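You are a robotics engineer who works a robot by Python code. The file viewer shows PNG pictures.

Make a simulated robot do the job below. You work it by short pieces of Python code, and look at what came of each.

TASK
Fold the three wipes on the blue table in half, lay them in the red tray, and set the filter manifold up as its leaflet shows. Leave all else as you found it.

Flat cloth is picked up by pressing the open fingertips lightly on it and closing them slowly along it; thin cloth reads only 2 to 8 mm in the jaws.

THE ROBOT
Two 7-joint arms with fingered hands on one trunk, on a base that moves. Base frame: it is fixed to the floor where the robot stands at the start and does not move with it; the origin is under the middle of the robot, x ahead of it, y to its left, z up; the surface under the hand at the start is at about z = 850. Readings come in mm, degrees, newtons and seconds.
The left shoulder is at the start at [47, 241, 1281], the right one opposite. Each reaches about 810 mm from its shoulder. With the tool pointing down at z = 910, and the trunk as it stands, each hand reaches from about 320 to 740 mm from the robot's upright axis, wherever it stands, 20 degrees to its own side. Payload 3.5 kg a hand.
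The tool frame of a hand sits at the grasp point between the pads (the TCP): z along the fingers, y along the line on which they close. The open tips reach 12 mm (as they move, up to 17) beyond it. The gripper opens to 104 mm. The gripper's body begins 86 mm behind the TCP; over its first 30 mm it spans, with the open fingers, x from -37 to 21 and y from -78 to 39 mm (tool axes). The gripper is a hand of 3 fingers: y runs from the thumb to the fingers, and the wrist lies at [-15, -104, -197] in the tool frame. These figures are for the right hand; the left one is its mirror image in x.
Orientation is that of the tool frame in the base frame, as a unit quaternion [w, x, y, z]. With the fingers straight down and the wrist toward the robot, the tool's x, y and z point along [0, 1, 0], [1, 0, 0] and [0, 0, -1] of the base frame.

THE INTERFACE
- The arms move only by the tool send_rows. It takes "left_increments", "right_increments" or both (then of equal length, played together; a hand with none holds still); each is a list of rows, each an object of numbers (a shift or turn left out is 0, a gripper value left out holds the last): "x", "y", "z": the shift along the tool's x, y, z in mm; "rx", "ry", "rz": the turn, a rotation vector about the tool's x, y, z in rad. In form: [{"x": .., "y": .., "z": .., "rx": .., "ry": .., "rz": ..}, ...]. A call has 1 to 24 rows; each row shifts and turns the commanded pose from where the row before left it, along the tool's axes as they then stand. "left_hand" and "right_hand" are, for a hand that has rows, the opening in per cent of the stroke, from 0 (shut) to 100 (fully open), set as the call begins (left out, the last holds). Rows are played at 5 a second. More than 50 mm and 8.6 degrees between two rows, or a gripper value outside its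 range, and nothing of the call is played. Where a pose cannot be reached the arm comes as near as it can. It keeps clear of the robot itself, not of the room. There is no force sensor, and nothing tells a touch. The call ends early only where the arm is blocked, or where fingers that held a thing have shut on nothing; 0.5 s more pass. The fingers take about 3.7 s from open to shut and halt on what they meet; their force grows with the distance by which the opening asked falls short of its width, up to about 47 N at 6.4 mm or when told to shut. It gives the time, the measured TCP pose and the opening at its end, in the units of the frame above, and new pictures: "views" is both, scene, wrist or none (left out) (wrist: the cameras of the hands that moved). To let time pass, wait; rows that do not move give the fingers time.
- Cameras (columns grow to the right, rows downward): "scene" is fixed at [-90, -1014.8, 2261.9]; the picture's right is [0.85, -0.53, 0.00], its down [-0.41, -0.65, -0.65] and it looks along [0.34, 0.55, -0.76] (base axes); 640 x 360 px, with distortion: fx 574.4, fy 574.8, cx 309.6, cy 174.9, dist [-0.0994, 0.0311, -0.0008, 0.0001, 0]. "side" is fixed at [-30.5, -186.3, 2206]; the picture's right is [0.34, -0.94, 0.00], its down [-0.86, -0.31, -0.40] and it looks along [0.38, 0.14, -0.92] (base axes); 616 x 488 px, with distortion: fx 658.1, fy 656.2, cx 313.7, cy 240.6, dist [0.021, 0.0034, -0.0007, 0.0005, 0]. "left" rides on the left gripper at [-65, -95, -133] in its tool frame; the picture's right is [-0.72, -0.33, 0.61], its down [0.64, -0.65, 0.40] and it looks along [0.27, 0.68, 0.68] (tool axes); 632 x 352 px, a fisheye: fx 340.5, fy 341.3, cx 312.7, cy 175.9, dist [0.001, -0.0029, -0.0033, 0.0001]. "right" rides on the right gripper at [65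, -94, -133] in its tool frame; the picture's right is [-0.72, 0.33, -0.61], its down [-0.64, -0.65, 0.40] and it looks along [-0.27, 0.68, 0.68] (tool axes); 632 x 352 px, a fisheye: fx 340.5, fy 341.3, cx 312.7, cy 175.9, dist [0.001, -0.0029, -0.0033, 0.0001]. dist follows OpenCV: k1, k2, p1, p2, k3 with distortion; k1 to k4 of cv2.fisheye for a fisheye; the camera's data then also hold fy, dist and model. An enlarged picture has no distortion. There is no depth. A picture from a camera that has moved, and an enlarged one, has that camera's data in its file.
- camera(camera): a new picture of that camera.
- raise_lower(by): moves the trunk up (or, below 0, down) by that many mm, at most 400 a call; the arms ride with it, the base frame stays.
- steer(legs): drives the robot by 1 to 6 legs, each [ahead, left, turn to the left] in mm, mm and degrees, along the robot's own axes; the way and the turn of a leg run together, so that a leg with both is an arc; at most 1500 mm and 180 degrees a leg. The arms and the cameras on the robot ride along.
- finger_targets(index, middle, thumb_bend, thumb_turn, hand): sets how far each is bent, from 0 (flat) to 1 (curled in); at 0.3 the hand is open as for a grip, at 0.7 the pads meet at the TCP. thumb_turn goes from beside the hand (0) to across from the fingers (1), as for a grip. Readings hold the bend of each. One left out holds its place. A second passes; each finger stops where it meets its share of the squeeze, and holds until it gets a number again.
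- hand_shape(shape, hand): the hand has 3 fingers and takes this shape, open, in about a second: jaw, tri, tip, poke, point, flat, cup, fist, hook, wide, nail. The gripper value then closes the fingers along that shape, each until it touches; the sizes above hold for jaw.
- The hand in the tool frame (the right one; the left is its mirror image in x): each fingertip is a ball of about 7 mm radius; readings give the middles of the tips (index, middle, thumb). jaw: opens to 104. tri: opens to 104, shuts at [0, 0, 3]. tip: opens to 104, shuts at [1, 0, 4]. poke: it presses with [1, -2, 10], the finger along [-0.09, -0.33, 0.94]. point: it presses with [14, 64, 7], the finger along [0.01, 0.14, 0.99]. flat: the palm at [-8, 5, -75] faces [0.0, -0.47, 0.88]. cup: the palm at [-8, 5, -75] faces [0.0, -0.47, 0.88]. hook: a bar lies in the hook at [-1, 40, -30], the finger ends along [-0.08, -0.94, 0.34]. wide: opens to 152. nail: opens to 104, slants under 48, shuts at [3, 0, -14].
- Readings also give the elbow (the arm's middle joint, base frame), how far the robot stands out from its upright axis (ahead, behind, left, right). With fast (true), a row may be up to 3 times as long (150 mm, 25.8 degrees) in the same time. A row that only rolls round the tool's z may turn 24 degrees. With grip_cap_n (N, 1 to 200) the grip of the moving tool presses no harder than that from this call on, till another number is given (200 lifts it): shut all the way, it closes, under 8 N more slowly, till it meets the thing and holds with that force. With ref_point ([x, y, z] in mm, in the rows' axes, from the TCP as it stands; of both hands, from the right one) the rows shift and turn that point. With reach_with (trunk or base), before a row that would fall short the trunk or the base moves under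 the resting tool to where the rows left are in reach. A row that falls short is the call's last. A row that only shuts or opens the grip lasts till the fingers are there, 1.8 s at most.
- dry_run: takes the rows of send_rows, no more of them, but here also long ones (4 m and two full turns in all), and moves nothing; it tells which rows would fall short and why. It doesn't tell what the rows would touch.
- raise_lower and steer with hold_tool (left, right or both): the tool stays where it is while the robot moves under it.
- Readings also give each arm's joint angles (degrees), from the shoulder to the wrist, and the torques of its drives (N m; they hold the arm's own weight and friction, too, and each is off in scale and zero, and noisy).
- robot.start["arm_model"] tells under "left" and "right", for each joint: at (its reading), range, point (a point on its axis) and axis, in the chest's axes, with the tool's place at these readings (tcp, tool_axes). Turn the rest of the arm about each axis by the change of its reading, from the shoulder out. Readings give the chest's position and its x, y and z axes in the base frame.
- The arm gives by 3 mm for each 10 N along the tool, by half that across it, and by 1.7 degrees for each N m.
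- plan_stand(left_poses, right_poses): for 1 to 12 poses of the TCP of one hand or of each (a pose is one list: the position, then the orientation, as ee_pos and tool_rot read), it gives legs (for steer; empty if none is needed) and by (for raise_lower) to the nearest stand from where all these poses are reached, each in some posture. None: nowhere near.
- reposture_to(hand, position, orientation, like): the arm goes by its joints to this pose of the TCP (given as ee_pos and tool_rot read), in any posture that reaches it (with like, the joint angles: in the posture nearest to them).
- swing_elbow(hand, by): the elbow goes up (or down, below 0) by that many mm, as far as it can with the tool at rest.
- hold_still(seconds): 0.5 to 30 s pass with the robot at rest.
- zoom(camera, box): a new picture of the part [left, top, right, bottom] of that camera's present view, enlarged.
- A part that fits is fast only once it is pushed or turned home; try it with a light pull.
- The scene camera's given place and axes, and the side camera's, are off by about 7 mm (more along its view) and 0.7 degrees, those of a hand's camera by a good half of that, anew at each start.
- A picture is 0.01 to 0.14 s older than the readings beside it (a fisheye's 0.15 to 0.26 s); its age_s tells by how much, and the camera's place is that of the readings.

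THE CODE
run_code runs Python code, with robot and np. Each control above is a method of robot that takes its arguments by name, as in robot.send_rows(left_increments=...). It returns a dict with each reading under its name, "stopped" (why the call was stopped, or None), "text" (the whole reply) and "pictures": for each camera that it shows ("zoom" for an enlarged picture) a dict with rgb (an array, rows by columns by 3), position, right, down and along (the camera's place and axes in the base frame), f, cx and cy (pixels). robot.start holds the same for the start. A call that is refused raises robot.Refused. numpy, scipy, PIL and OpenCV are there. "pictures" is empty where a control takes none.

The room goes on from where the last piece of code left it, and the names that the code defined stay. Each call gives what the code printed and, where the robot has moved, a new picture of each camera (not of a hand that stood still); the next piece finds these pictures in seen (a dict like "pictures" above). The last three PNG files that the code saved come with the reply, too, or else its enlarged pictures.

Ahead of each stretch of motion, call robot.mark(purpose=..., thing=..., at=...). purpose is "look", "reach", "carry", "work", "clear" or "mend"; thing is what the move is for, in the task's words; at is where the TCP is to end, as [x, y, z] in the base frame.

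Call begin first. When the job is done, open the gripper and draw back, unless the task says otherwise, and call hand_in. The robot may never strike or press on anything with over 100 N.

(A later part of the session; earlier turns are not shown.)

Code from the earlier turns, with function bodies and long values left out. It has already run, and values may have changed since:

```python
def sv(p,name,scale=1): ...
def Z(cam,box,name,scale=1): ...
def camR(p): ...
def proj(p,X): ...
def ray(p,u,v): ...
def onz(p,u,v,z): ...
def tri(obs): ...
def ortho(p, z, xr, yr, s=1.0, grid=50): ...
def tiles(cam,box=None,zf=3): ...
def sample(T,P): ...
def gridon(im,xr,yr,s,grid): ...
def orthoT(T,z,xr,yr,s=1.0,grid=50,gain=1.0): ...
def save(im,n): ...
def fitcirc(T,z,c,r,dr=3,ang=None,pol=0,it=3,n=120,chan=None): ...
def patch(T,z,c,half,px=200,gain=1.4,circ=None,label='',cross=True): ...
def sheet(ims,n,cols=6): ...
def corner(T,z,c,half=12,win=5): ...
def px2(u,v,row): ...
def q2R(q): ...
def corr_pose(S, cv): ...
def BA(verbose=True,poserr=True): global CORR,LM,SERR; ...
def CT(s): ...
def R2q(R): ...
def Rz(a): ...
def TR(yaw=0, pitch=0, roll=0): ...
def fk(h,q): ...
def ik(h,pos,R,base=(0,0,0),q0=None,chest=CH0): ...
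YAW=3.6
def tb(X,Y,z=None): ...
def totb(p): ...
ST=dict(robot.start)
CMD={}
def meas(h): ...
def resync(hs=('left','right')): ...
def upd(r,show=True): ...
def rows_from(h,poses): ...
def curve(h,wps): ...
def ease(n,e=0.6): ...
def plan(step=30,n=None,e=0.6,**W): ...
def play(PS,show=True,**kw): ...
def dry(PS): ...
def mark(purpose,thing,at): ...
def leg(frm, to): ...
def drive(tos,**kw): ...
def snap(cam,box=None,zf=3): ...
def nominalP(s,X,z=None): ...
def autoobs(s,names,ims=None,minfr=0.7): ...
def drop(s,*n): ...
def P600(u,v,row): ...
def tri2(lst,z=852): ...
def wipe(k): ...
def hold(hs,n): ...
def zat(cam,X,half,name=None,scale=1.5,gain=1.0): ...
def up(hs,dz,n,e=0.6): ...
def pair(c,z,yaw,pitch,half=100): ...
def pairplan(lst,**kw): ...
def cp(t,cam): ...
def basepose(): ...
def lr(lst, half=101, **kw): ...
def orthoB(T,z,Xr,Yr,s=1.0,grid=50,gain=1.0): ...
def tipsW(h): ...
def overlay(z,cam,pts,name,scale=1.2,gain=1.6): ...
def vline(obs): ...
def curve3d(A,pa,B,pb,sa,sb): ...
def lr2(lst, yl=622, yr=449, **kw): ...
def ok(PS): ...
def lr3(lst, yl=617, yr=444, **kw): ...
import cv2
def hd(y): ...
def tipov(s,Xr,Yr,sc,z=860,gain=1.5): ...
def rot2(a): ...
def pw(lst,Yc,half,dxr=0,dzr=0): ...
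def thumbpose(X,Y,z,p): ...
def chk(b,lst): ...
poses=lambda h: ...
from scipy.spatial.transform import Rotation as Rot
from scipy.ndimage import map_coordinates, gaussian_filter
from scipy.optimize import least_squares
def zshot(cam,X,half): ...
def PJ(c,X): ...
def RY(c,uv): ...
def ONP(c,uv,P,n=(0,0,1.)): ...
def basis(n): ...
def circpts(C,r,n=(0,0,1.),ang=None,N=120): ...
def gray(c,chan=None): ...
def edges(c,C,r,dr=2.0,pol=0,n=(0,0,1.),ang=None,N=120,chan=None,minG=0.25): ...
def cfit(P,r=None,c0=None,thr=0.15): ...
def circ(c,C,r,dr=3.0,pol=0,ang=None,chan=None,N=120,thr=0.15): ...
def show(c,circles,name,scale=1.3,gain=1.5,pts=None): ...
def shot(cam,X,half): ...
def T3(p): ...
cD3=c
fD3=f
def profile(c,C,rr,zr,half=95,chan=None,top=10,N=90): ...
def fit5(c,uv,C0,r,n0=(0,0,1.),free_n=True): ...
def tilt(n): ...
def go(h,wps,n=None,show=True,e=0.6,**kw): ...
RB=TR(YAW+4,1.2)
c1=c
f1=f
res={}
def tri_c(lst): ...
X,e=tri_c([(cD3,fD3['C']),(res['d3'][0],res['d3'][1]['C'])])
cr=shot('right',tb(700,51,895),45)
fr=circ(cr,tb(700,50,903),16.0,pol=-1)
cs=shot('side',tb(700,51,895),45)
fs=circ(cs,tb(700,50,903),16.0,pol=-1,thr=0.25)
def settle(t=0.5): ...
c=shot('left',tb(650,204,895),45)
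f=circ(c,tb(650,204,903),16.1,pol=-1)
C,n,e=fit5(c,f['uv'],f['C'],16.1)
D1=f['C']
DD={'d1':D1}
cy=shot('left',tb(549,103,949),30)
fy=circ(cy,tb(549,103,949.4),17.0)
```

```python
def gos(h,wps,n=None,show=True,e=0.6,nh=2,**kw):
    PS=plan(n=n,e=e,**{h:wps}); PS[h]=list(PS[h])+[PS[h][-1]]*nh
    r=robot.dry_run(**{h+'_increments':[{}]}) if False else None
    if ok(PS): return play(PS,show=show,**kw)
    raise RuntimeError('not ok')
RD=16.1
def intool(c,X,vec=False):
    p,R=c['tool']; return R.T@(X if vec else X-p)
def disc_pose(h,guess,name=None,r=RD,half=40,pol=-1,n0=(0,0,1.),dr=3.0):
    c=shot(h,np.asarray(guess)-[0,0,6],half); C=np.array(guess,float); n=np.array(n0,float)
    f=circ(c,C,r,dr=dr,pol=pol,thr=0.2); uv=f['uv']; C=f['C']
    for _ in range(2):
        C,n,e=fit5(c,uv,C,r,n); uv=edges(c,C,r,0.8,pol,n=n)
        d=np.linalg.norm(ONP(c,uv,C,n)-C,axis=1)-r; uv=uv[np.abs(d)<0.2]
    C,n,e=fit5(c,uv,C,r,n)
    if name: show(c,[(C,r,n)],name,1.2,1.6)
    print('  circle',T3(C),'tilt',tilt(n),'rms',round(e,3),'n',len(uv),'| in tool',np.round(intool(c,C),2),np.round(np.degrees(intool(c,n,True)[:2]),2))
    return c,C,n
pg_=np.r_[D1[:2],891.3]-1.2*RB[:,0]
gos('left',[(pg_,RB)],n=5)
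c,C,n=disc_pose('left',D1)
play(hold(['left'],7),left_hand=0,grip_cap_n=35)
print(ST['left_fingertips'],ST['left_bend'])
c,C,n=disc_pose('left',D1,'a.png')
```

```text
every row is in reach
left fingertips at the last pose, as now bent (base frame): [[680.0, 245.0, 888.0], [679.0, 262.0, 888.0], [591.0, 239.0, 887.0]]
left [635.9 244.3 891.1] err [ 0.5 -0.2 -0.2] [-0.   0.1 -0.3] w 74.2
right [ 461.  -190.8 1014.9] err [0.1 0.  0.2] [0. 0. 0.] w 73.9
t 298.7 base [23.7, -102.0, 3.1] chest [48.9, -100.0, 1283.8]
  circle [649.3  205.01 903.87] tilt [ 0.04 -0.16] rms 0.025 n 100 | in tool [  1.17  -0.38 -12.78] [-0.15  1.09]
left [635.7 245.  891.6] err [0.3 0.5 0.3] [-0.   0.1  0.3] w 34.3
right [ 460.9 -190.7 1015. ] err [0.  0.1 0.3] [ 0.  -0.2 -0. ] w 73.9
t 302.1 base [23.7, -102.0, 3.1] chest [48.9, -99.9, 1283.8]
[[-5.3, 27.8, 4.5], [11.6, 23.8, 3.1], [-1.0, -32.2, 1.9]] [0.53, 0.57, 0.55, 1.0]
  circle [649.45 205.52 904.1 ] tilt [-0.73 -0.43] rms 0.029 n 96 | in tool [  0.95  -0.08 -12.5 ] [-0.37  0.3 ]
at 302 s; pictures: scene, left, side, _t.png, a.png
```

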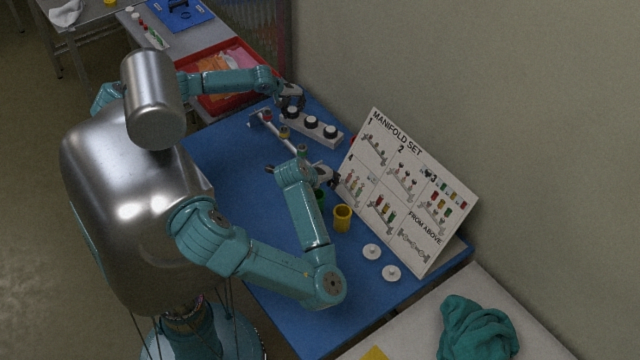

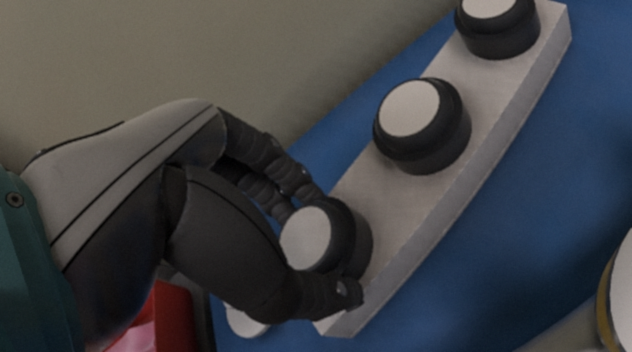

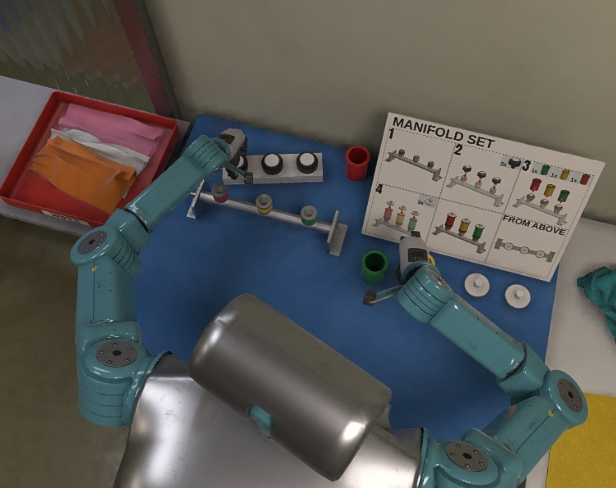

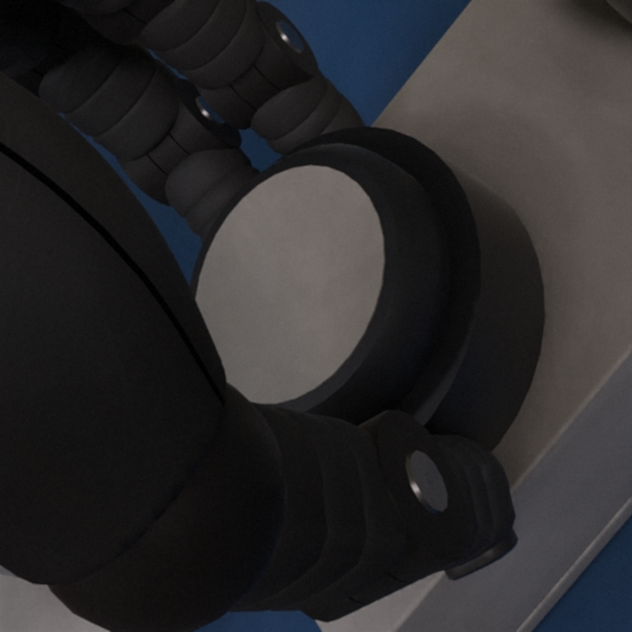

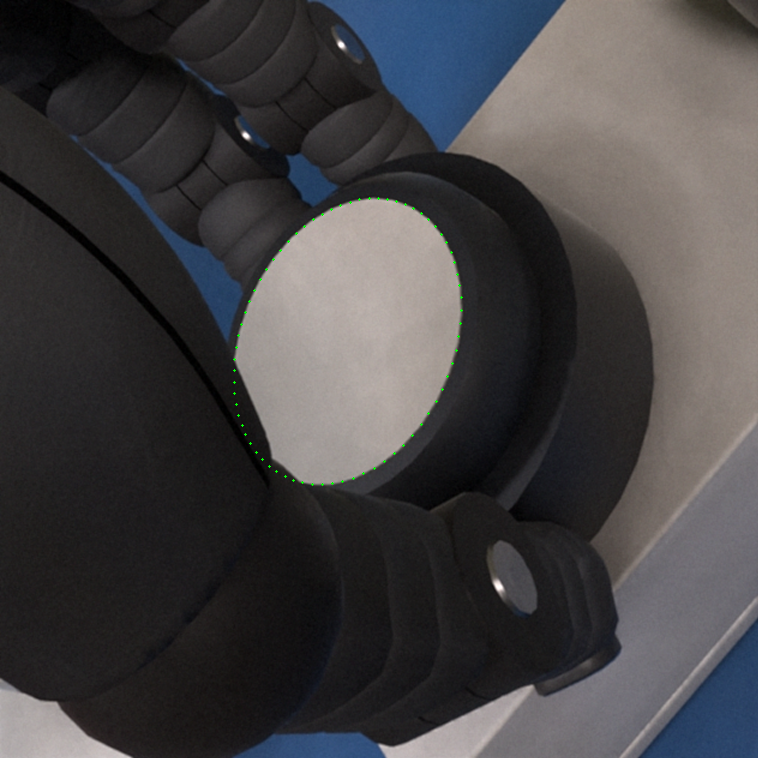

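```python
PORT={'r':tb(547.5,204,949.4),'y':tb(548,103.3,949.4),'g':tb(549,2.5,949.4)}
mark('carry','filter base',np.r_[PORT['r'][:2],962])
p=CMD['left'][0]
ph=np.r_[PORT['r'][:2],1008]-1.0*RB[:,0]
gos('left',[(p+[0,0,30],RB),(p+[-5,0,70],RB),(tb(610,203,1002),RB),(ph,RB)],n=13)
p,R=meas('left')
c,C,n=disc_pose('left',p+R@[0.95,-0.08,-12.5],None)
cP=shot('left',PORT['r']+[0,0,15],55); show(cP,[(PORT['r'],17),(PORT['r'],10)],'a.png',1.4,1.6)
cr=shot('right',PORT['r']+[0,0,25],50); cs=shot('scene',PORT['r']+[0,0,25],60)
save(np.hstack([cv2.resize(show(cr,[],None,1.0,1.8),(632,632)),cv2.resize(show(cs,[],None,1.0,1.6),(int(632*cs['rgb'].shape[1]/cs['rgb'].shape[0]),632))]),'b.png')
```

```text
every row is in reach
left fingertips at the last pose, as now bent (base frame): [[563.0, 236.0, 1003.0], [556.0, 253.0, 1005.0], [503.0, 233.0, 1004.0]]
left [ 534.   237.7 1007.9] err [ 0.3  0.7 -0.1] [ 0.  -0.  -0.1] w 37.0
right [ 461.  -190.8 1015. ] err [0.1 0.  0.3] [ 0.  -0.2 -0. ] w 73.9
t 305.2 base [23.7, -102.0, 3.1] chest [49.1, -100.0, 1283.1]
  circle [ 548.01  204.29 1020.36] tilt [-0.38  0.62] rms 0.03 n 98 | in tool [  0.58   0.44 -12.45] [0.64 0.88]
Traceback (most recent call last):
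  File "code142", line 9, in <module>
    cr=shot('right',PORT['r']+[0,0,25],50); cs=shot('scene',PORT['r']+[0,0,25],60)
  File "code136", line 75, in shot
    z=zat(cam,np.asarray(X,float),half,'_t.png',1.0,1.0); c=dict(cp(z,cam)); c['raw']=z; c['cam']=cam
  File "code21", line 6, in zat
    z=robot.zoom(camera=cam,box=[int(round(v)) for v in b])['pictures']['zoom']
      ~~~~~~~~~~^^^^^^^^^^^^^^^^^^^^^^^^^^^^^^^^^^^^^^^^^^^
Refused: -68 is not a number from 0 to 352
at 305 s; pictures: scene, left, side, _t.png, a.png
```

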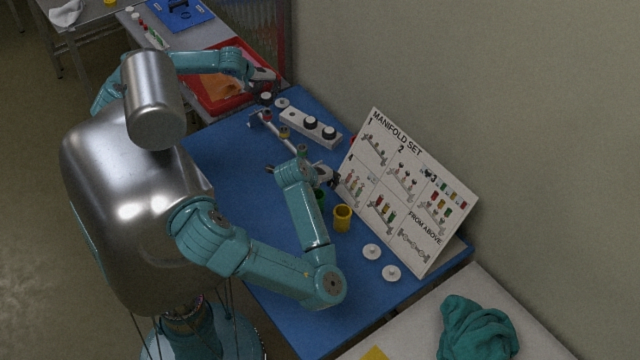

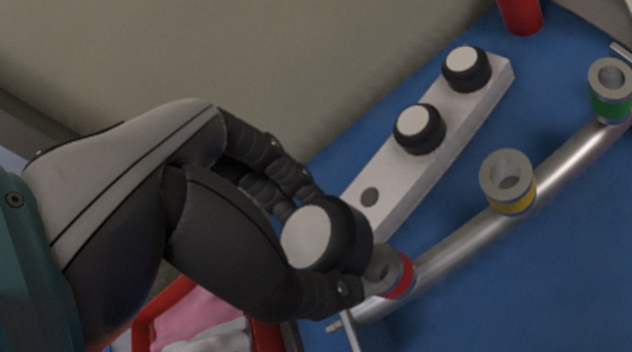

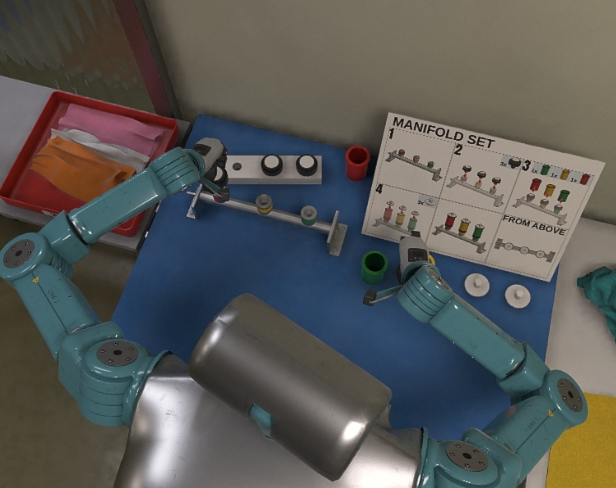

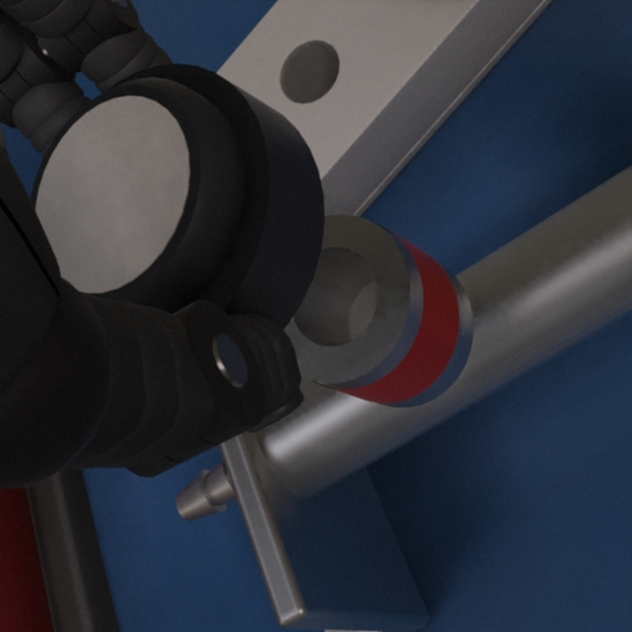

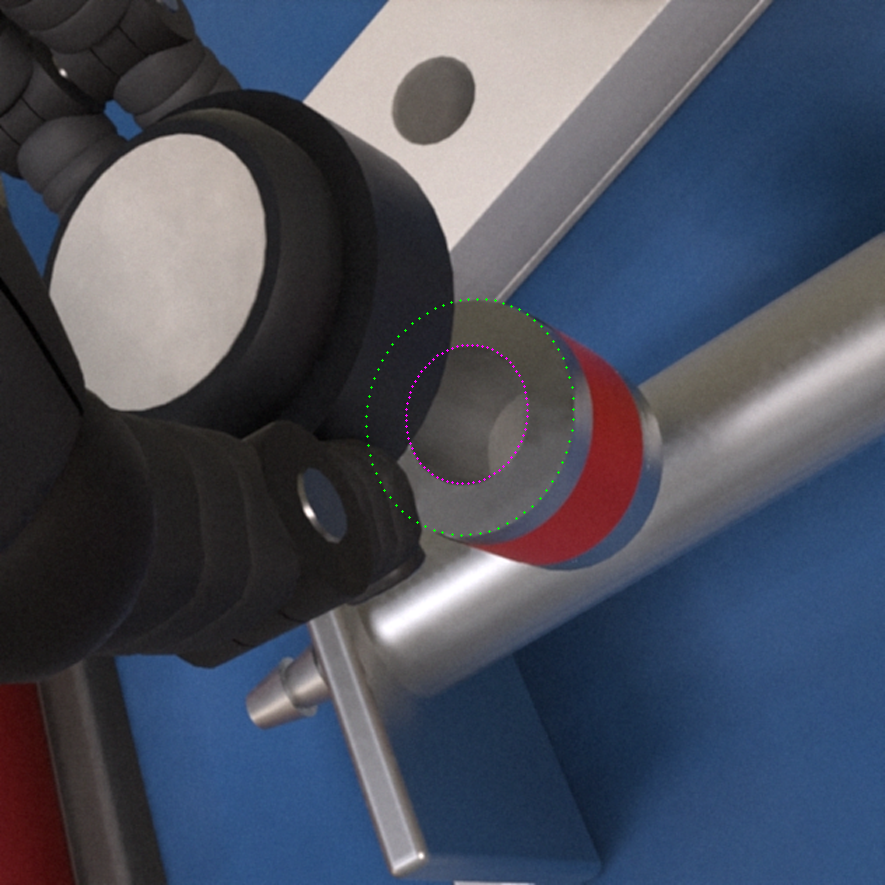

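```python
def port_fit(h,k,name=None):
    c=shot(h,PORT[k],30); f=circ(c,PORT[k],17.0,dr=1.5); g=circ(c,PORT[k],10.0,dr=1.5)
    print(' port',k,T3(f['C']),round(f['r'],2),round(f['frac'],2),'| bore',T3(g['C']),round(g['r'],2),round(g['frac'],2))
    if name: show(c,[(f['C'],f['r']),(g['C'],g['r'])],name,1.0,1.8)
    return c,f,g
for k in 'ryg':
    try: c_,f_,g_=port_fit('left',k); globals()['PF_'+k]=(f_,g_)
    except Exception as ex: print(k,ex)
cs=shot('scene',PORT['r']+[0,0,30],55); show(cs,[],'b.png',1.6,1.7)
cH=shot('left',np.r_[D1[:2],878.5],25); f=circ(cH,np.r_[D1[:2],878.5],10,dr=2.5); print('rack hole',T3(f['C']),f['r'])
```

```text
port r [547.29 203.97 949.4 ] 16.99 0.51 | bore [547.32 204.01 949.4 ] 10.05 0.67
 port y [547.75 103.71 949.4 ] 17.03 0.96 | bore [547.76 103.72 949.4 ] 10.05 0.8
 port g [548.2   3.4 949.4] 17.04 0.98 | bore [548.19   3.4  949.4 ] 10.05 0.81
rack hole [649.06 206.88 878.5 ] 10.805185858934559
at 305 s; pictures: b.png, _t.png
```

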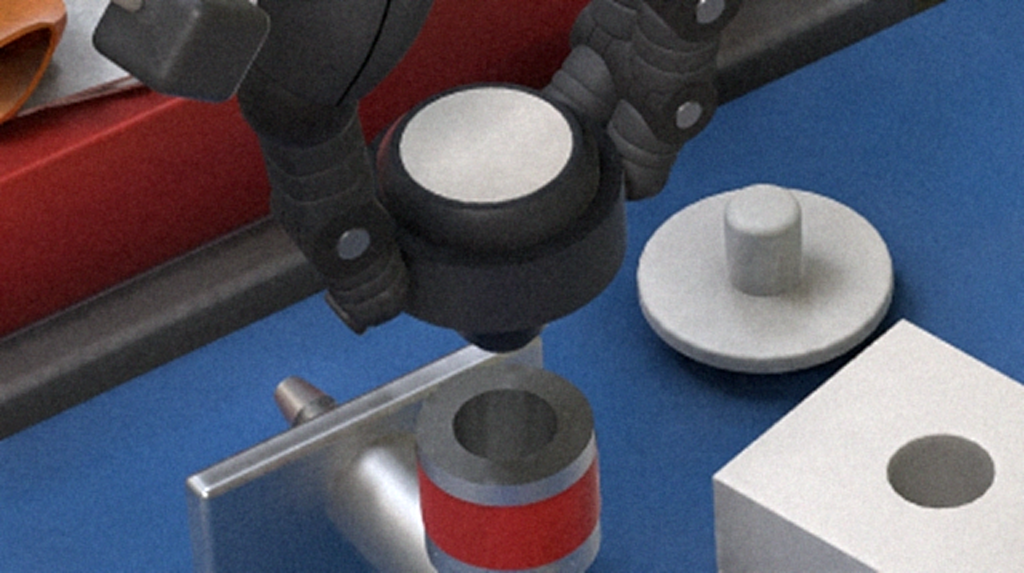

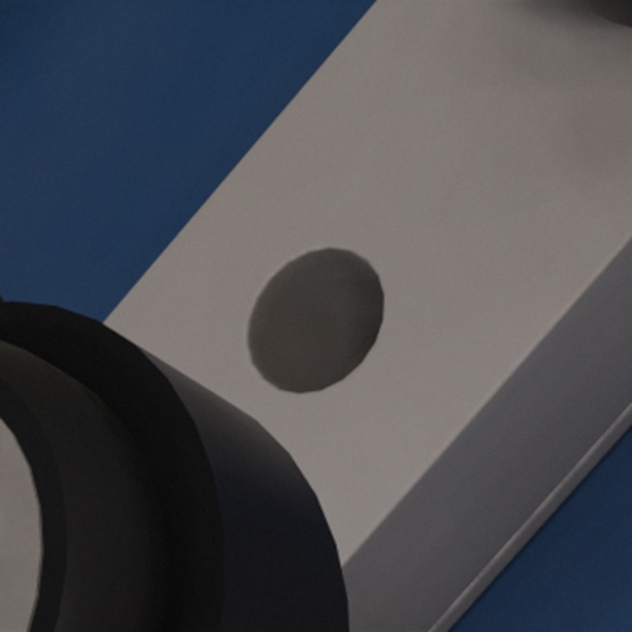

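```python
def aligned(h,C,n,P,dz=0.0):
    """commanded pose that puts the held axis (C,n) upright over P, shifted by dz"""
    pc,Rc=CMD[h]; ax=np.cross(n,[0,0,1.]); Q=Rot.from_rotvec(ax/np.linalg.norm(ax)*np.arcsin(np.linalg.norm(ax))).as_matrix()
    p2=C+Q@(pc-C); p2=p2+np.r_[P[:2]-C[:2],dz]; return p2,Q@Rc
def zerr(h): return round(float(meas(h)[0][2]-CMD[h][0][2]),1)
PORT['r']=PF_r[1]['C']; PORT['y']=PF_y[1]['C']; PORT['g']=PF_g[1]['C']
pa,Ra=aligned('left',C,n,PORT['r']); print(T3(pa))
P=lambda z:(np.r_[pa[:2],z],Ra)
mark('work','filter base',P(962)[0])
gos('left',[P(992),P(978),P(960)],n=10,nh=2)
p,R=meas('left')
c,C,n=disc_pose('left',p+R@[0.6,0.4,-12.5],'a.png')
cs=shot('scene',PORT['r']+[0,0,10],50); show(cs,[],'b.png',1.4,1.7)
print(ST['left_joint torques'])
```

```text
[ 546.79  202.85 1007.99]
every row is in reach
left fingertips at the last pose, as now bent (base frame): [[560.0, 235.0, 956.0], [557.0, 252.0, 956.0], [503.0, 232.0, 956.0]]
left [533.3 237.1 960.8] err [0.3 0.3 0.8] [-0.4 -0.  -0.1] w 37.0
right [ 460.8 -190.8 1014.9] err [-0.1  0.   0.2] [ 0.  -0.2 -0. ] w 73.9
t 308.0 base [23.7, -102.0, 3.1] chest [48.9, -100.0, 1283.2]
  circle [547.53 203.69 973.66] tilt [-0.   -0.19] rms 0.027 n 96 | in tool [  0.58   0.62 -12.85] [0.08 0.82]
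[8.41, 5.2, 5.54, 2.43, -0.04, 0.2, -0.21]
at 308 s; pictures: scene, left, side, a.png, _t.png, b.png
```

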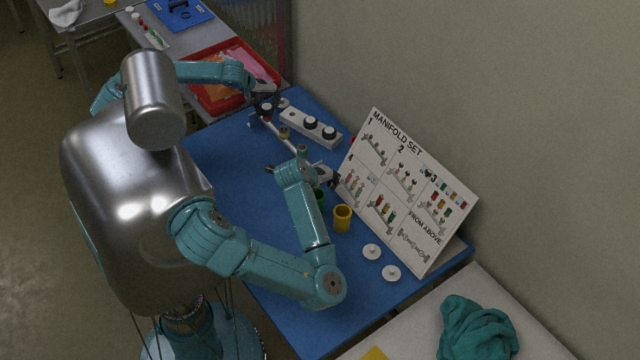

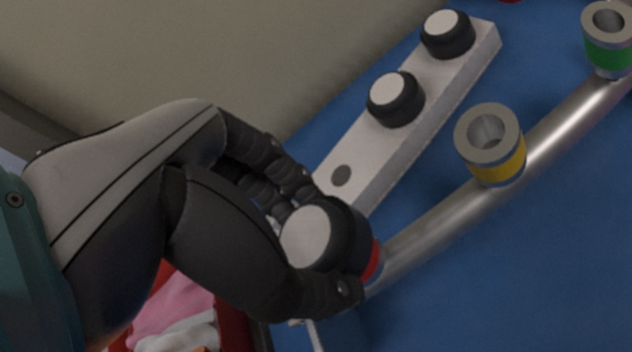

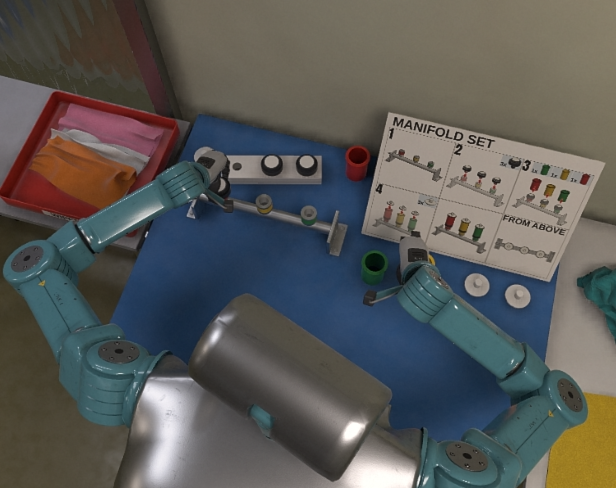

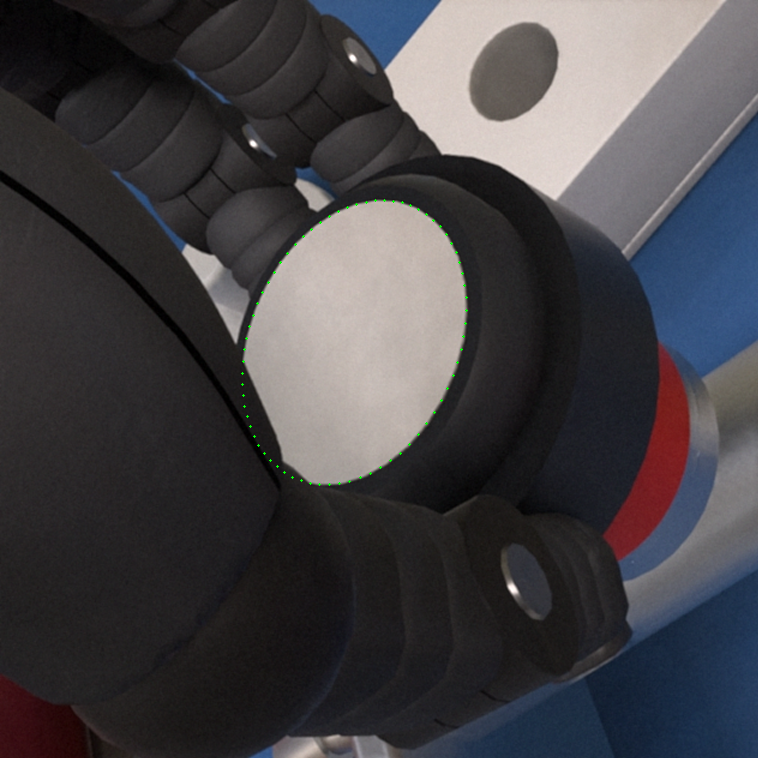

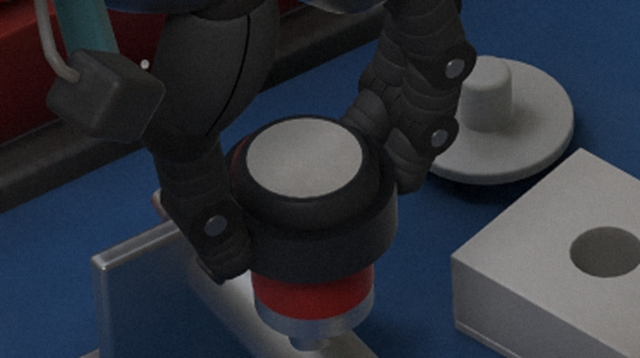

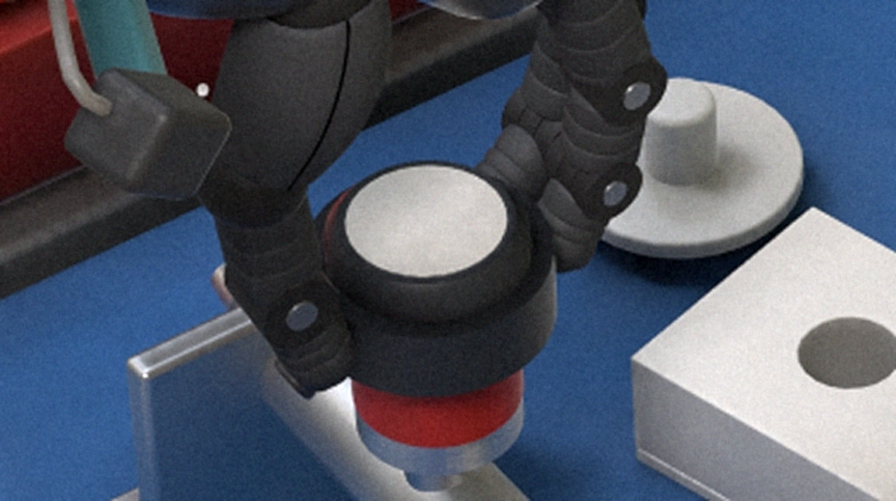

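```python
for z in (956.5,951):
    gos('left',[P(z)],n=2,nh=1,e=0.2)
    p,R=meas('left'); c,C,n=disc_pose('left',p+R@[0.6,0.6,-13.2]); print(ST['left_fingertips'],ST['left_joint torques'])
```

```text
every row is in reach
left fingertips at the last pose, as now bent (base frame): [[560.0, 235.0, 953.0], [556.0, 253.0, 954.0], [503.0, 232.0, 953.0]]
left [533.3 237.1 960.6] err [0.3 0.3 4.1] [-0.3 -0.1 -0.1] w 35.6
right [ 460.4 -191.  1015.2] err [-0.5 -0.2  0.5] [ 0.  -0.2 -0. ] w 73.9
t 308.7 base [23.7, -102.0, 3.1] chest [48.2, -100.3, 1283.3]
  circle [547.56 203.47 973.64] tilt [-0.12 -0.15] rms 0.029 n 97 | in tool [  0.38   0.66 -13.03] [0.2  0.79]
[[-6.1, 25.7, 4.1], [10.8, 24.2, 2.9], [-2.0, -30.6, 2.3]] [6.58, 3.91, 4.16, 1.01, 0.09, 0.0, -0.25]
every row is in reach
left fingertips at the last pose, as now bent (base frame): [[560.0, 235.0, 947.0], [556.0, 252.0, 949.0], [503.0, 232.0, 948.0]]
left [533.8 236.9 960. ] err [0.8 0.1 9. ] [-0.4 -0.3 -0.1] w 35.6
right [ 459.7 -191.2 1015.4] err [-1.2 -0.4  0.7] [ 0.  -0.2 -0. ] w 73.9
t 309.4 base [23.7, -102.0, 3.1] chest [47.3, -100.6, 1283.4]
  circle [547.86 203.44 973.46] tilt [-0.1  -0.18] rms 0.029 n 96 | in tool [  0.55   0.52 -13.45] [-0.    0.95]
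[[-6.1, 25.7, 4.1], [10.8, 24.2, 2.9], [-2.0, -30.6, 2.3]] [3.38, 2.69, 1.51, 0.48, 0.48, -0.23, -0.29]
at 309 s; pictures: scene, side, _t.png
```

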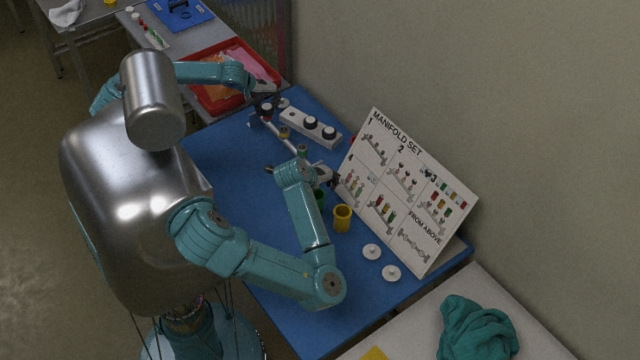

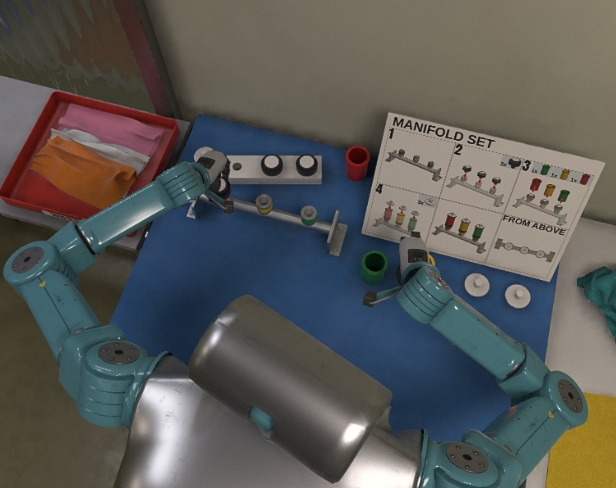

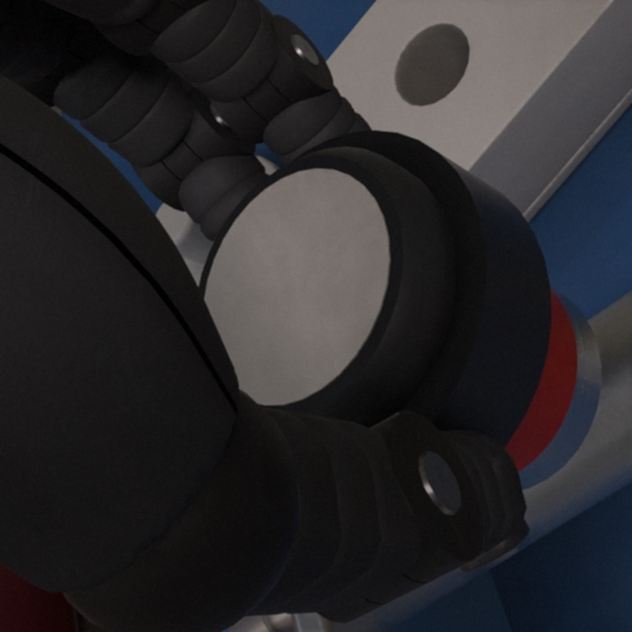

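```python
print(fk('left',np.array(ST['left_joint angles']))[:2] if True else 0)
q_press=np.array(ST['left_joint angles']); tq_press=np.array(ST['left_joint torques'])
gos('left',[P(963.5)],n=3,nh=2,e=0.3)
p,R=meas('left'); c,C,n=disc_pose('left',p+R@[0.6,0.6,-13.0]); print(ST['left_fingertips'],ST['left_joint torques'])
```

```text
(array([ 526.49208328,  310.25334981, -285.95735854]), array([[-0.07661163,  0.99289425,  0.0909084 ],
       [ 0.99706082,  0.07635254,  0.00586957],
       [-0.00117417,  0.09109042, -0.99582483]]))
every row is in reach
left fingertips at the last pose, as now bent (base frame): [[560.0, 235.0, 960.0], [556.0, 252.0, 961.0], [503.0, 232.0, 960.0]]
left [533.4 237.2 963.5] err [0.4 0.4 0. ] [-0.4  0.1 -0.1] w 35.3
right [ 461.  -190.8 1015.2] err [0.1 0.  0.5] [ 0.  -0.2 -0. ] w 73.9
t 310.5 base [23.7, -102.0, 3.1] chest [49.0, -99.9, 1283.1]
  circle [547.47 203.67 976.26] tilt [-0.21 -0.69] rms 0.032 n 99 | in tool [  0.48   0.41 -12.76] [-0.4   0.41]
[[-6.8, 25.9, 4.2], [10.8, 24.2, 2.9], [-2.0, -30.6, 2.3]] [10.12, 5.35, 6.82, 2.6, -0.42, 0.43, -0.18]
at 311 s; pictures: scene, left, side, _t.png
```

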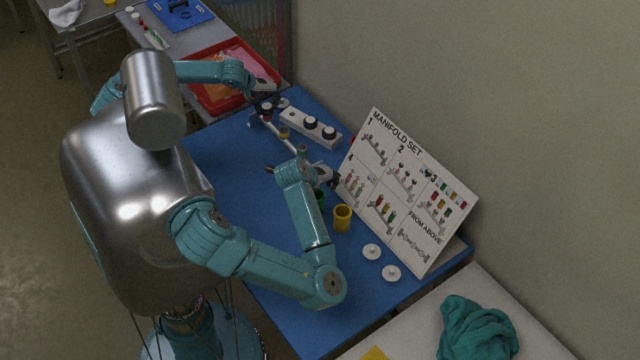

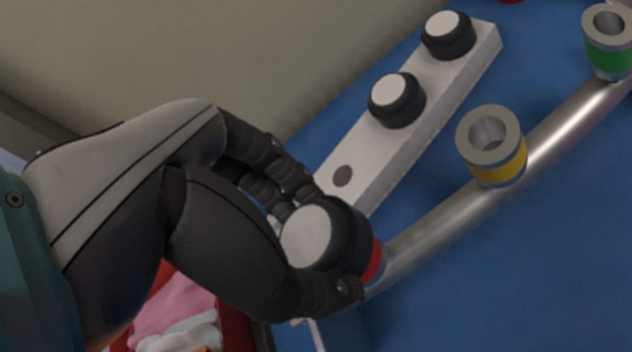

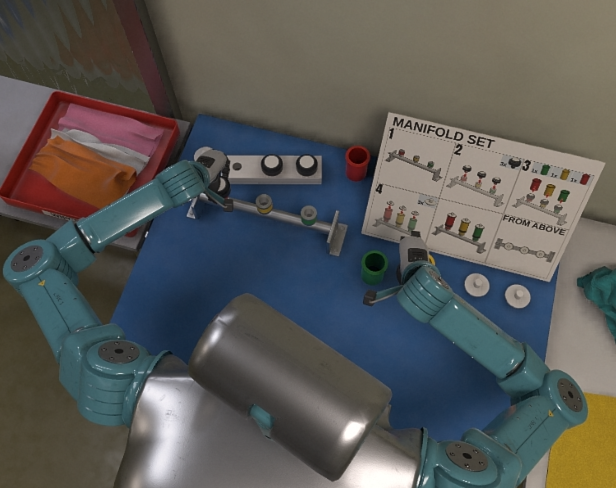

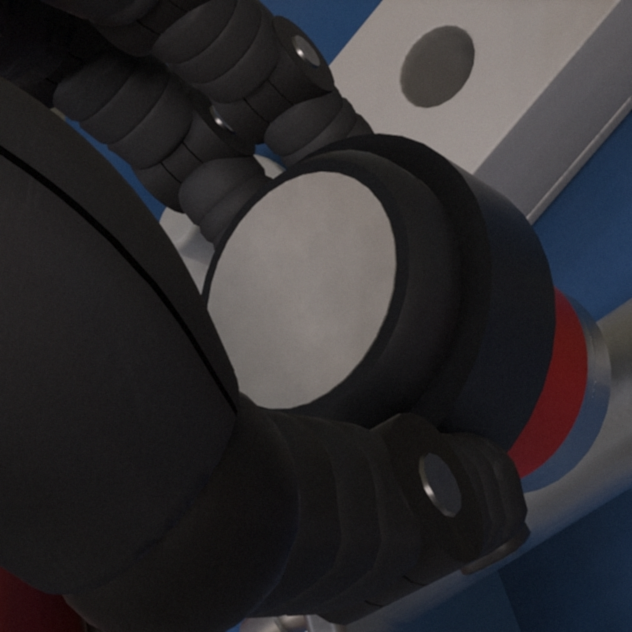

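```python
def jac(h,q):
    p0,R0=fk(h,q); J=np.zeros((6,7))
    for i in range(7):
        d=np.array(q,float); d[i]+=0.01; p1,R1=fk(h,d)
        J[:3,i]=(p1-p0)/1000/np.radians(0.01); J[3:,i]=Rot.from_matrix(R1@np.linalg.inv(R0)).as_rotvec()/np.radians(0.01)
    return J
J=jac('left',q_press); up_=np.array([-0.0746,0,0.9972]); jz=J[:3].T@up_
print('torque per N up',np.round(jz,3))
for nm,t in (('0.8',[8.41,5.2,5.54,2.43,-0.04,0.2,-0.21]),('4.1',[6.58,3.91,4.16,1.01,0.09,0.0,-0.25]),('9.0',[3.38,2.69,1.51,0.48,0.48,-0.23,-0.29])):
    d=np.array([10.12,5.35,6.82,2.6,-0.42,0.43,-0.18])-np.array(t); print(nm,np.round(d,2),'F',round(d@jz/(jz@jz),1))
c=shot('left',PORT['r']+[0,0,5],42)
print('held',profile(c,C,(23,27),(945,960),half=50,top=3))
print('port',profile(c,PORT['r'],(16,18.5),(918,945),half=45,top=5))
cy=shot('left',PORT['y']-[0,0,10],32); print('port y',profile(cy,PORT['y'],(16,18.5),(918,951),half=70,top=6)); f=circ(cy,PORT['y'],17.0); print(T3(f['C']),f['r'])
```

```text
Traceback (most recent call last):
  File "code147", line 7, in <module>
    J=jac('left',q_press); up_=np.array([-0.0746,0,0.9972]); jz=J[:3].T@up_
  File "code147", line 2, in jac
    p0,R0=fk(h,q); J=np.zeros((6,7))
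    ^^^^^
ValueError: too many values to unpack (expected 2)
at 311 s; pictures: none, as the robot has not moved
```

```python
def jac(h,q):
    p0,R0=fk(h,q)[:2]; J=np.zeros((6,7))
    for i in range(7):
        d=np.array(q,float); d[i]+=0.01; p1,R1=fk(h,d)[:2]
        J[:3,i]=(p1-p0)/1000/np.radians(0.01); J[3:,i]=Rot.from_matrix(R1@np.linalg.inv(R0)).as_rotvec()/np.radians(0.01)
    return J
J=jac('left',q_press); up_=np.array([-0.0746,0,0.9972]); jz=J[:3].T@up_
print('torque per N up',np.round(jz,3))
for nm,t in (('0.8',[8.41,5.2,5.54,2.43,-0.04,0.2,-0.21]),('4.1',[6.58,3.91,4.16,1.01,0.09,0.0,-0.25]),('9.0',[3.38,2.69,1.51,0.48,0.48,-0.23,-0.29])):
    d=np.array([10.12,5.35,6.82,2.6,-0.42,0.43,-0.18])-np.array(t); print(nm,np.round(d,2),'F',round(d@jz/(jz@jz),1))
c=shot('left',PORT['r']+[0,0,5],42)
print('held',profile(c,C,(23,27),(945,960),half=50,top=3))
print('port',profile(c,PORT['r'],(16,18.5),(918,945),half=45,top=5))
cy=shot('left',PORT['y']-[0,0,10],32); print('port y',profile(cy,PORT['y'],(16,18.5),(918,951),half=70,top=6)); f=circ(cy,PORT['y'],17.0); print(T3(f['C']),f['r'])
cy=shot('left',PORT['y']-[0,0,5],22); show(cy,[],'a.png',1.3,2.0)
```

```text
torque per N up [ 0.484  0.05   0.37   0.154 -0.065  0.078  0.009]
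0.8 [ 1.71  0.15  1.28  0.17 -0.38  0.23  0.03] F 3.4
4.1 [ 3.54  1.44  2.66  1.59 -0.51  0.43  0.07] F 7.6
9.0 [ 6.74  2.66  5.31  2.12 -0.9   0.66  0.11] F 14.2
held [(24.8, 951.6, 2.97), (26.8, 945.0, 0.86), (26.4, 950.3, 0.33)]
port [(16.7, 920.1, 5.36), (16.8, 927.8, 3.98), (18.2, 940.9, 1.54), (16.2, 943.3, 0.21), (16.0, 944.6, 0.21)]
port y [(16.6, 919.9, 5.39), (17.1, 950.9, 3.86), (16.9, 927.7, 1.96), (17.0, 945.2, 1.39), (18.4, 936.0, 0.25), (17.4, 935.9, 0.22)]
[548.62 103.76 949.4 ] 17.112629345244073
at 311 s; pictures: _t.png, a.png
```

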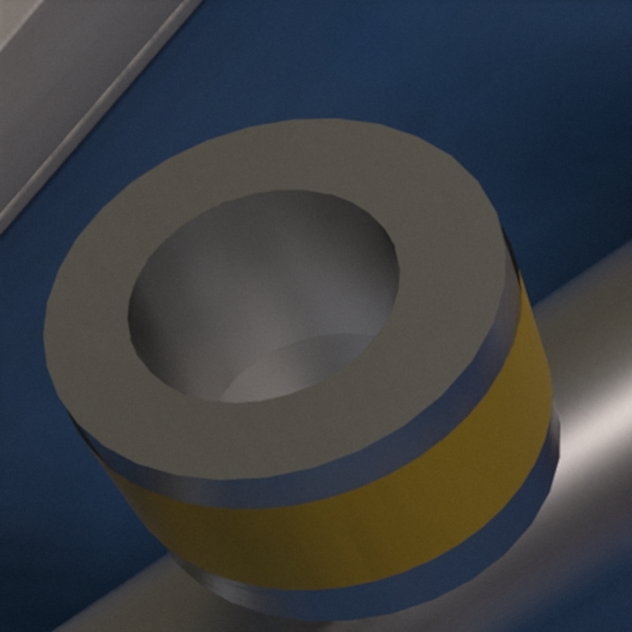

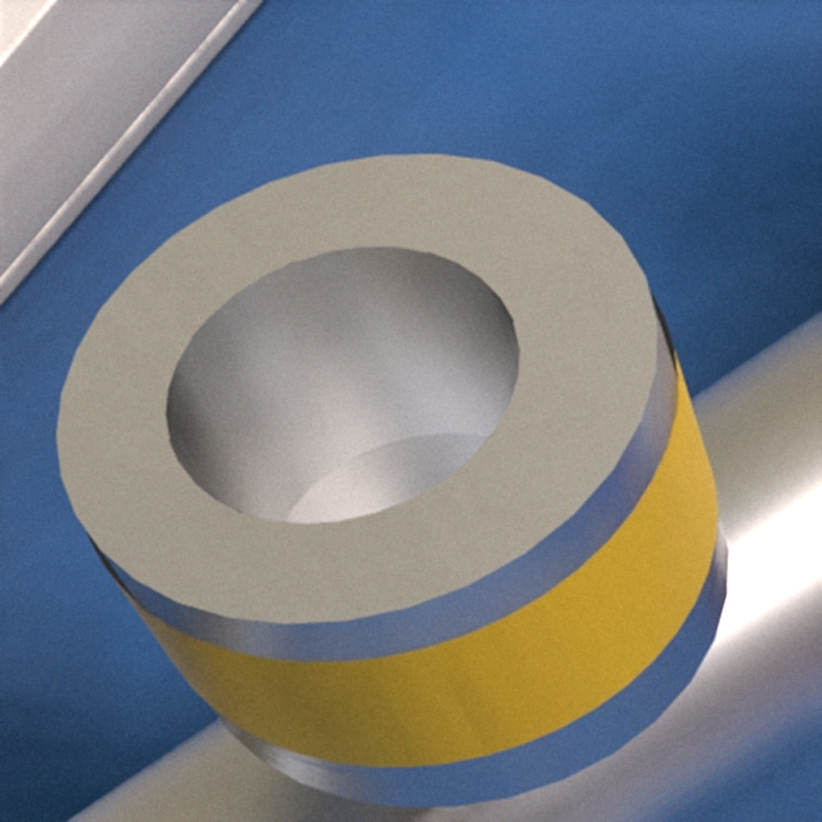

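```python
def force(h,t0):
    q=np.array(ST[h+'_joint angles']); jz=jac(h,q)[:3].T@up_; d=np.array(t0)-np.array(ST[h+'_joint torques']); return round(float(d@jz/(jz@jz)),1)
gos('left',[P(973)],n=2,nh=0,e=0.3,show=False,grip_cap_n=200)
gos('left',[P(963)],n=2,nh=1,e=0.3); T0=np.array(ST['left_joint torques']); print(T0)
for z in (945,937,929):
    gos('left',[P(z)],n=3,nh=1,e=0.2)
    p,R=meas('left'); F=force('left',T0); print('F',F,ST['stopped']); c,C,n=disc_pose('left',p+R@[0.6,0.6,-13.6])
    if F>37 or intool(c,C)[2]<-17: break
```

```text
every row is in reach
left fingertips at the last pose, as now bent (base frame): [[560.0, 234.0, 969.0], [556.0, 252.0, 970.0], [503.0, 232.0, 969.0]]
every row is in reach
left fingertips at the last pose, as now bent (base frame): [[560.0, 235.0, 959.0], [556.0, 252.0, 960.0], [503.0, 232.0, 959.0]]
left [533.5 237.4 963.1] err [0.5 0.6 0.1] [-0.4 -0.  -0.1] w 36.0
right [ 461.  -190.8 1015. ] err [0.1 0.  0.3] [ 0.1 -0.1  0. ] w 73.9
t 312.0 base [23.7, -102.0, 3.1] chest [49.0, -99.9, 1283.2]
[ 9.83  4.55  7.06  2.18 -0.47  0.48 -0.16]
every row is in reach
left fingertips at the last pose, as now bent (base frame): [[560.0, 235.0, 941.0], [556.0, 252.0, 943.0], [503.0, 231.0, 942.0]]
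left [534.5 236.1 959.4] err [ 1.5 -0.7 14.4] [-0.4 -0.6 -0.3] w 33.7
right [ 459.2 -191.7 1015.3] err [-1.7 -0.9  0.6] [ 0.1 -0.2  0. ] w 73.9
t 313.1 base [23.7, -102.1, 3.1] chest [46.6, -101.2, 1283.4]
F 20.4 None
  circle [548.52 203.86 973.69] tilt [-0.03 -0.24] rms 0.027 n 91 | in tool [  1.81   0.71 -14.27] [-0.09  1.34]
every row is in reach
left fingertips at the last pose, as now bent (base frame): [[559.0, 237.0, 933.0], [556.0, 254.0, 935.0], [503.0, 233.0, 934.0]]
left [535.5 236.2 958. ] err [ 2.5 -0.6 21. ] [-0.2 -1.2 -0.2] w 33.7
right [ 458.4 -192.1 1015.7] err [-2.5 -1.3  1. ] [ 0.1 -0.2  0. ] w 73.9
t 314.0 base [23.7, -102.0, 3.1] chest [45.6, -101.7, 1283.4]
F 30.2 None
code136:39: RuntimeWarning: invalid value encountered in scalar divide
  w=np.clip(d[lo:hi+1]-0.6*d[k],0,None); so=(w*s[lo:hi+1]).sum()/w.sum()
  circle [548.67 203.65 973.34] tilt [-0.11 -0.26] rms 0.029 n 89 | in tool [  1.65   0.05 -15.34] [0.02 1.92]
every row is in reach
left fingertips at the last pose, as now bent (base frame): [[559.0, 236.0, 927.0], [555.0, 253.0, 927.0], [502.0, 233.0, 926.0]]
left [534.4 231.  937.7] err [ 1.4 -5.8  8.7] [-0.6 -0.4 -0.7] w 22.1
right [ 460.  -192.4 1015.6] err [-0.9 -1.6  0.9] [ 0.2 -0.1  0. ] w 73.9
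t 315.3 base [23.7, -102.1, 3.1] chest [47.8, -101.9, 1283.2]
F 10.0 None
  circle [549.8  199.21 946.  ] tilt [ 1.52 -0.32] rms 0.073 n 22 | in tool [ 2.11  2.25 -8.26] [-0.39  2.72]
at 315 s; pictures: scene, left, side, _t.png
```

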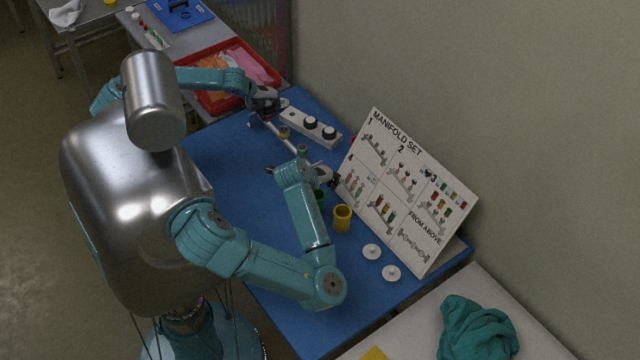

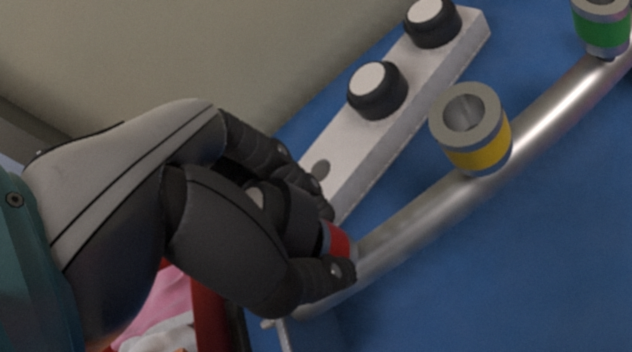

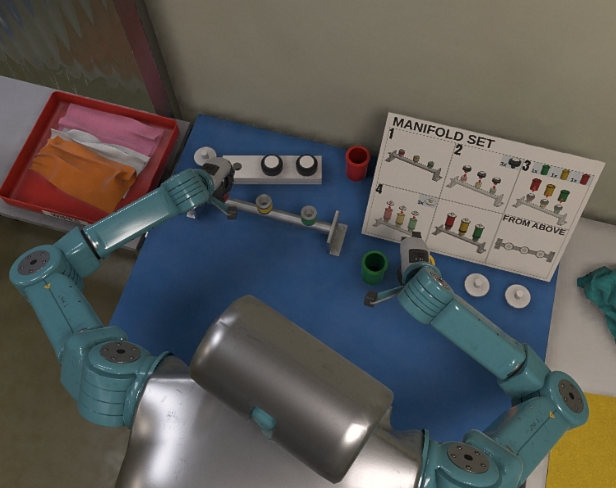

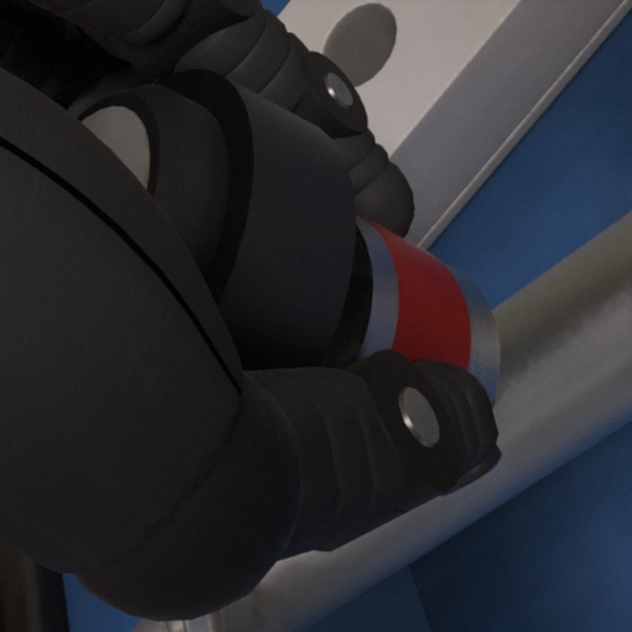

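```python
print(ST['left_fingertips'],ST['left_bend'],T3(meas('left')[0]))
c=shot('left',PORT['r']+[0,0,15],48)
best=[]
g=gray(c); gy,gx=np.gradient(gaussian_filter(g,1.0))
def score(Cc,r,half=45):
    d=c['position']-Cc; a0=np.degrees(np.arctan2(d[1],d[0]))+20
    uv=PJ(c,circpts(Cc,r,ang=(a0-half,a0+half),N=50)); tg=np.gradient(uv,axis=0); tg/=np.linalg.norm(tg,axis=1)[:,None]
    return np.sqrt(np.abs(map_coordinates(gx,[uv[:,1],uv[:,0]],order=1)*tg[:,1]-map_coordinates(gy,[uv[:,1],uv[:,0]],order=1)*tg[:,0])).mean()
for dx in np.arange(-4,4.1,0.5):
  for dy in np.arange(-4,4.1,0.5):
    for z in np.arange(948,975,0.4):
        Cc=np.r_[PORT['r'][:2]+[dx,dy],z]; best.append((score(Cc,25)+score(Cc+[0,0,16.4],25),dx,dy,z))
best.sort(reverse=True); print(np.round(best[:6],2))
_,dx,dy,z=best[0]; Cc=np.r_[PORT['r'][:2]+[dx,dy],z]
show(c,[(PORT['r'],17),(Cc,25),(Cc+[0,0,16.4],25),(Cc+[0,0,24.7],16.1)],'a.png',1.4,2.5)
cs=shot('scene',PORT['r']+[0,0,10],50); show(cs,[(PORT['r'],17)],'b.png',1.5,2.0)
```

```text
[[-8.4, 12.2, 2.2], [12.1, 18.4, 2.5], [-1.8, -20.7, 1.9]] [0.69, 0.63, 0.55, 1.0] [547.85 196.99 937.7 ]
[[  2.28  -4.    -4.   970.  ]
 [  2.25  -3.5   -3.5  969.2 ]
 [  2.21  -3.5   -4.   969.6 ]
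 [  2.21  -4.    -3.5  969.2 ]
 [  2.21  -4.    -4.   969.6 ]
 [  2.14   0.    -1.5  948.4 ]]
at 315 s; pictures: a.png, _t.png, b.png
```

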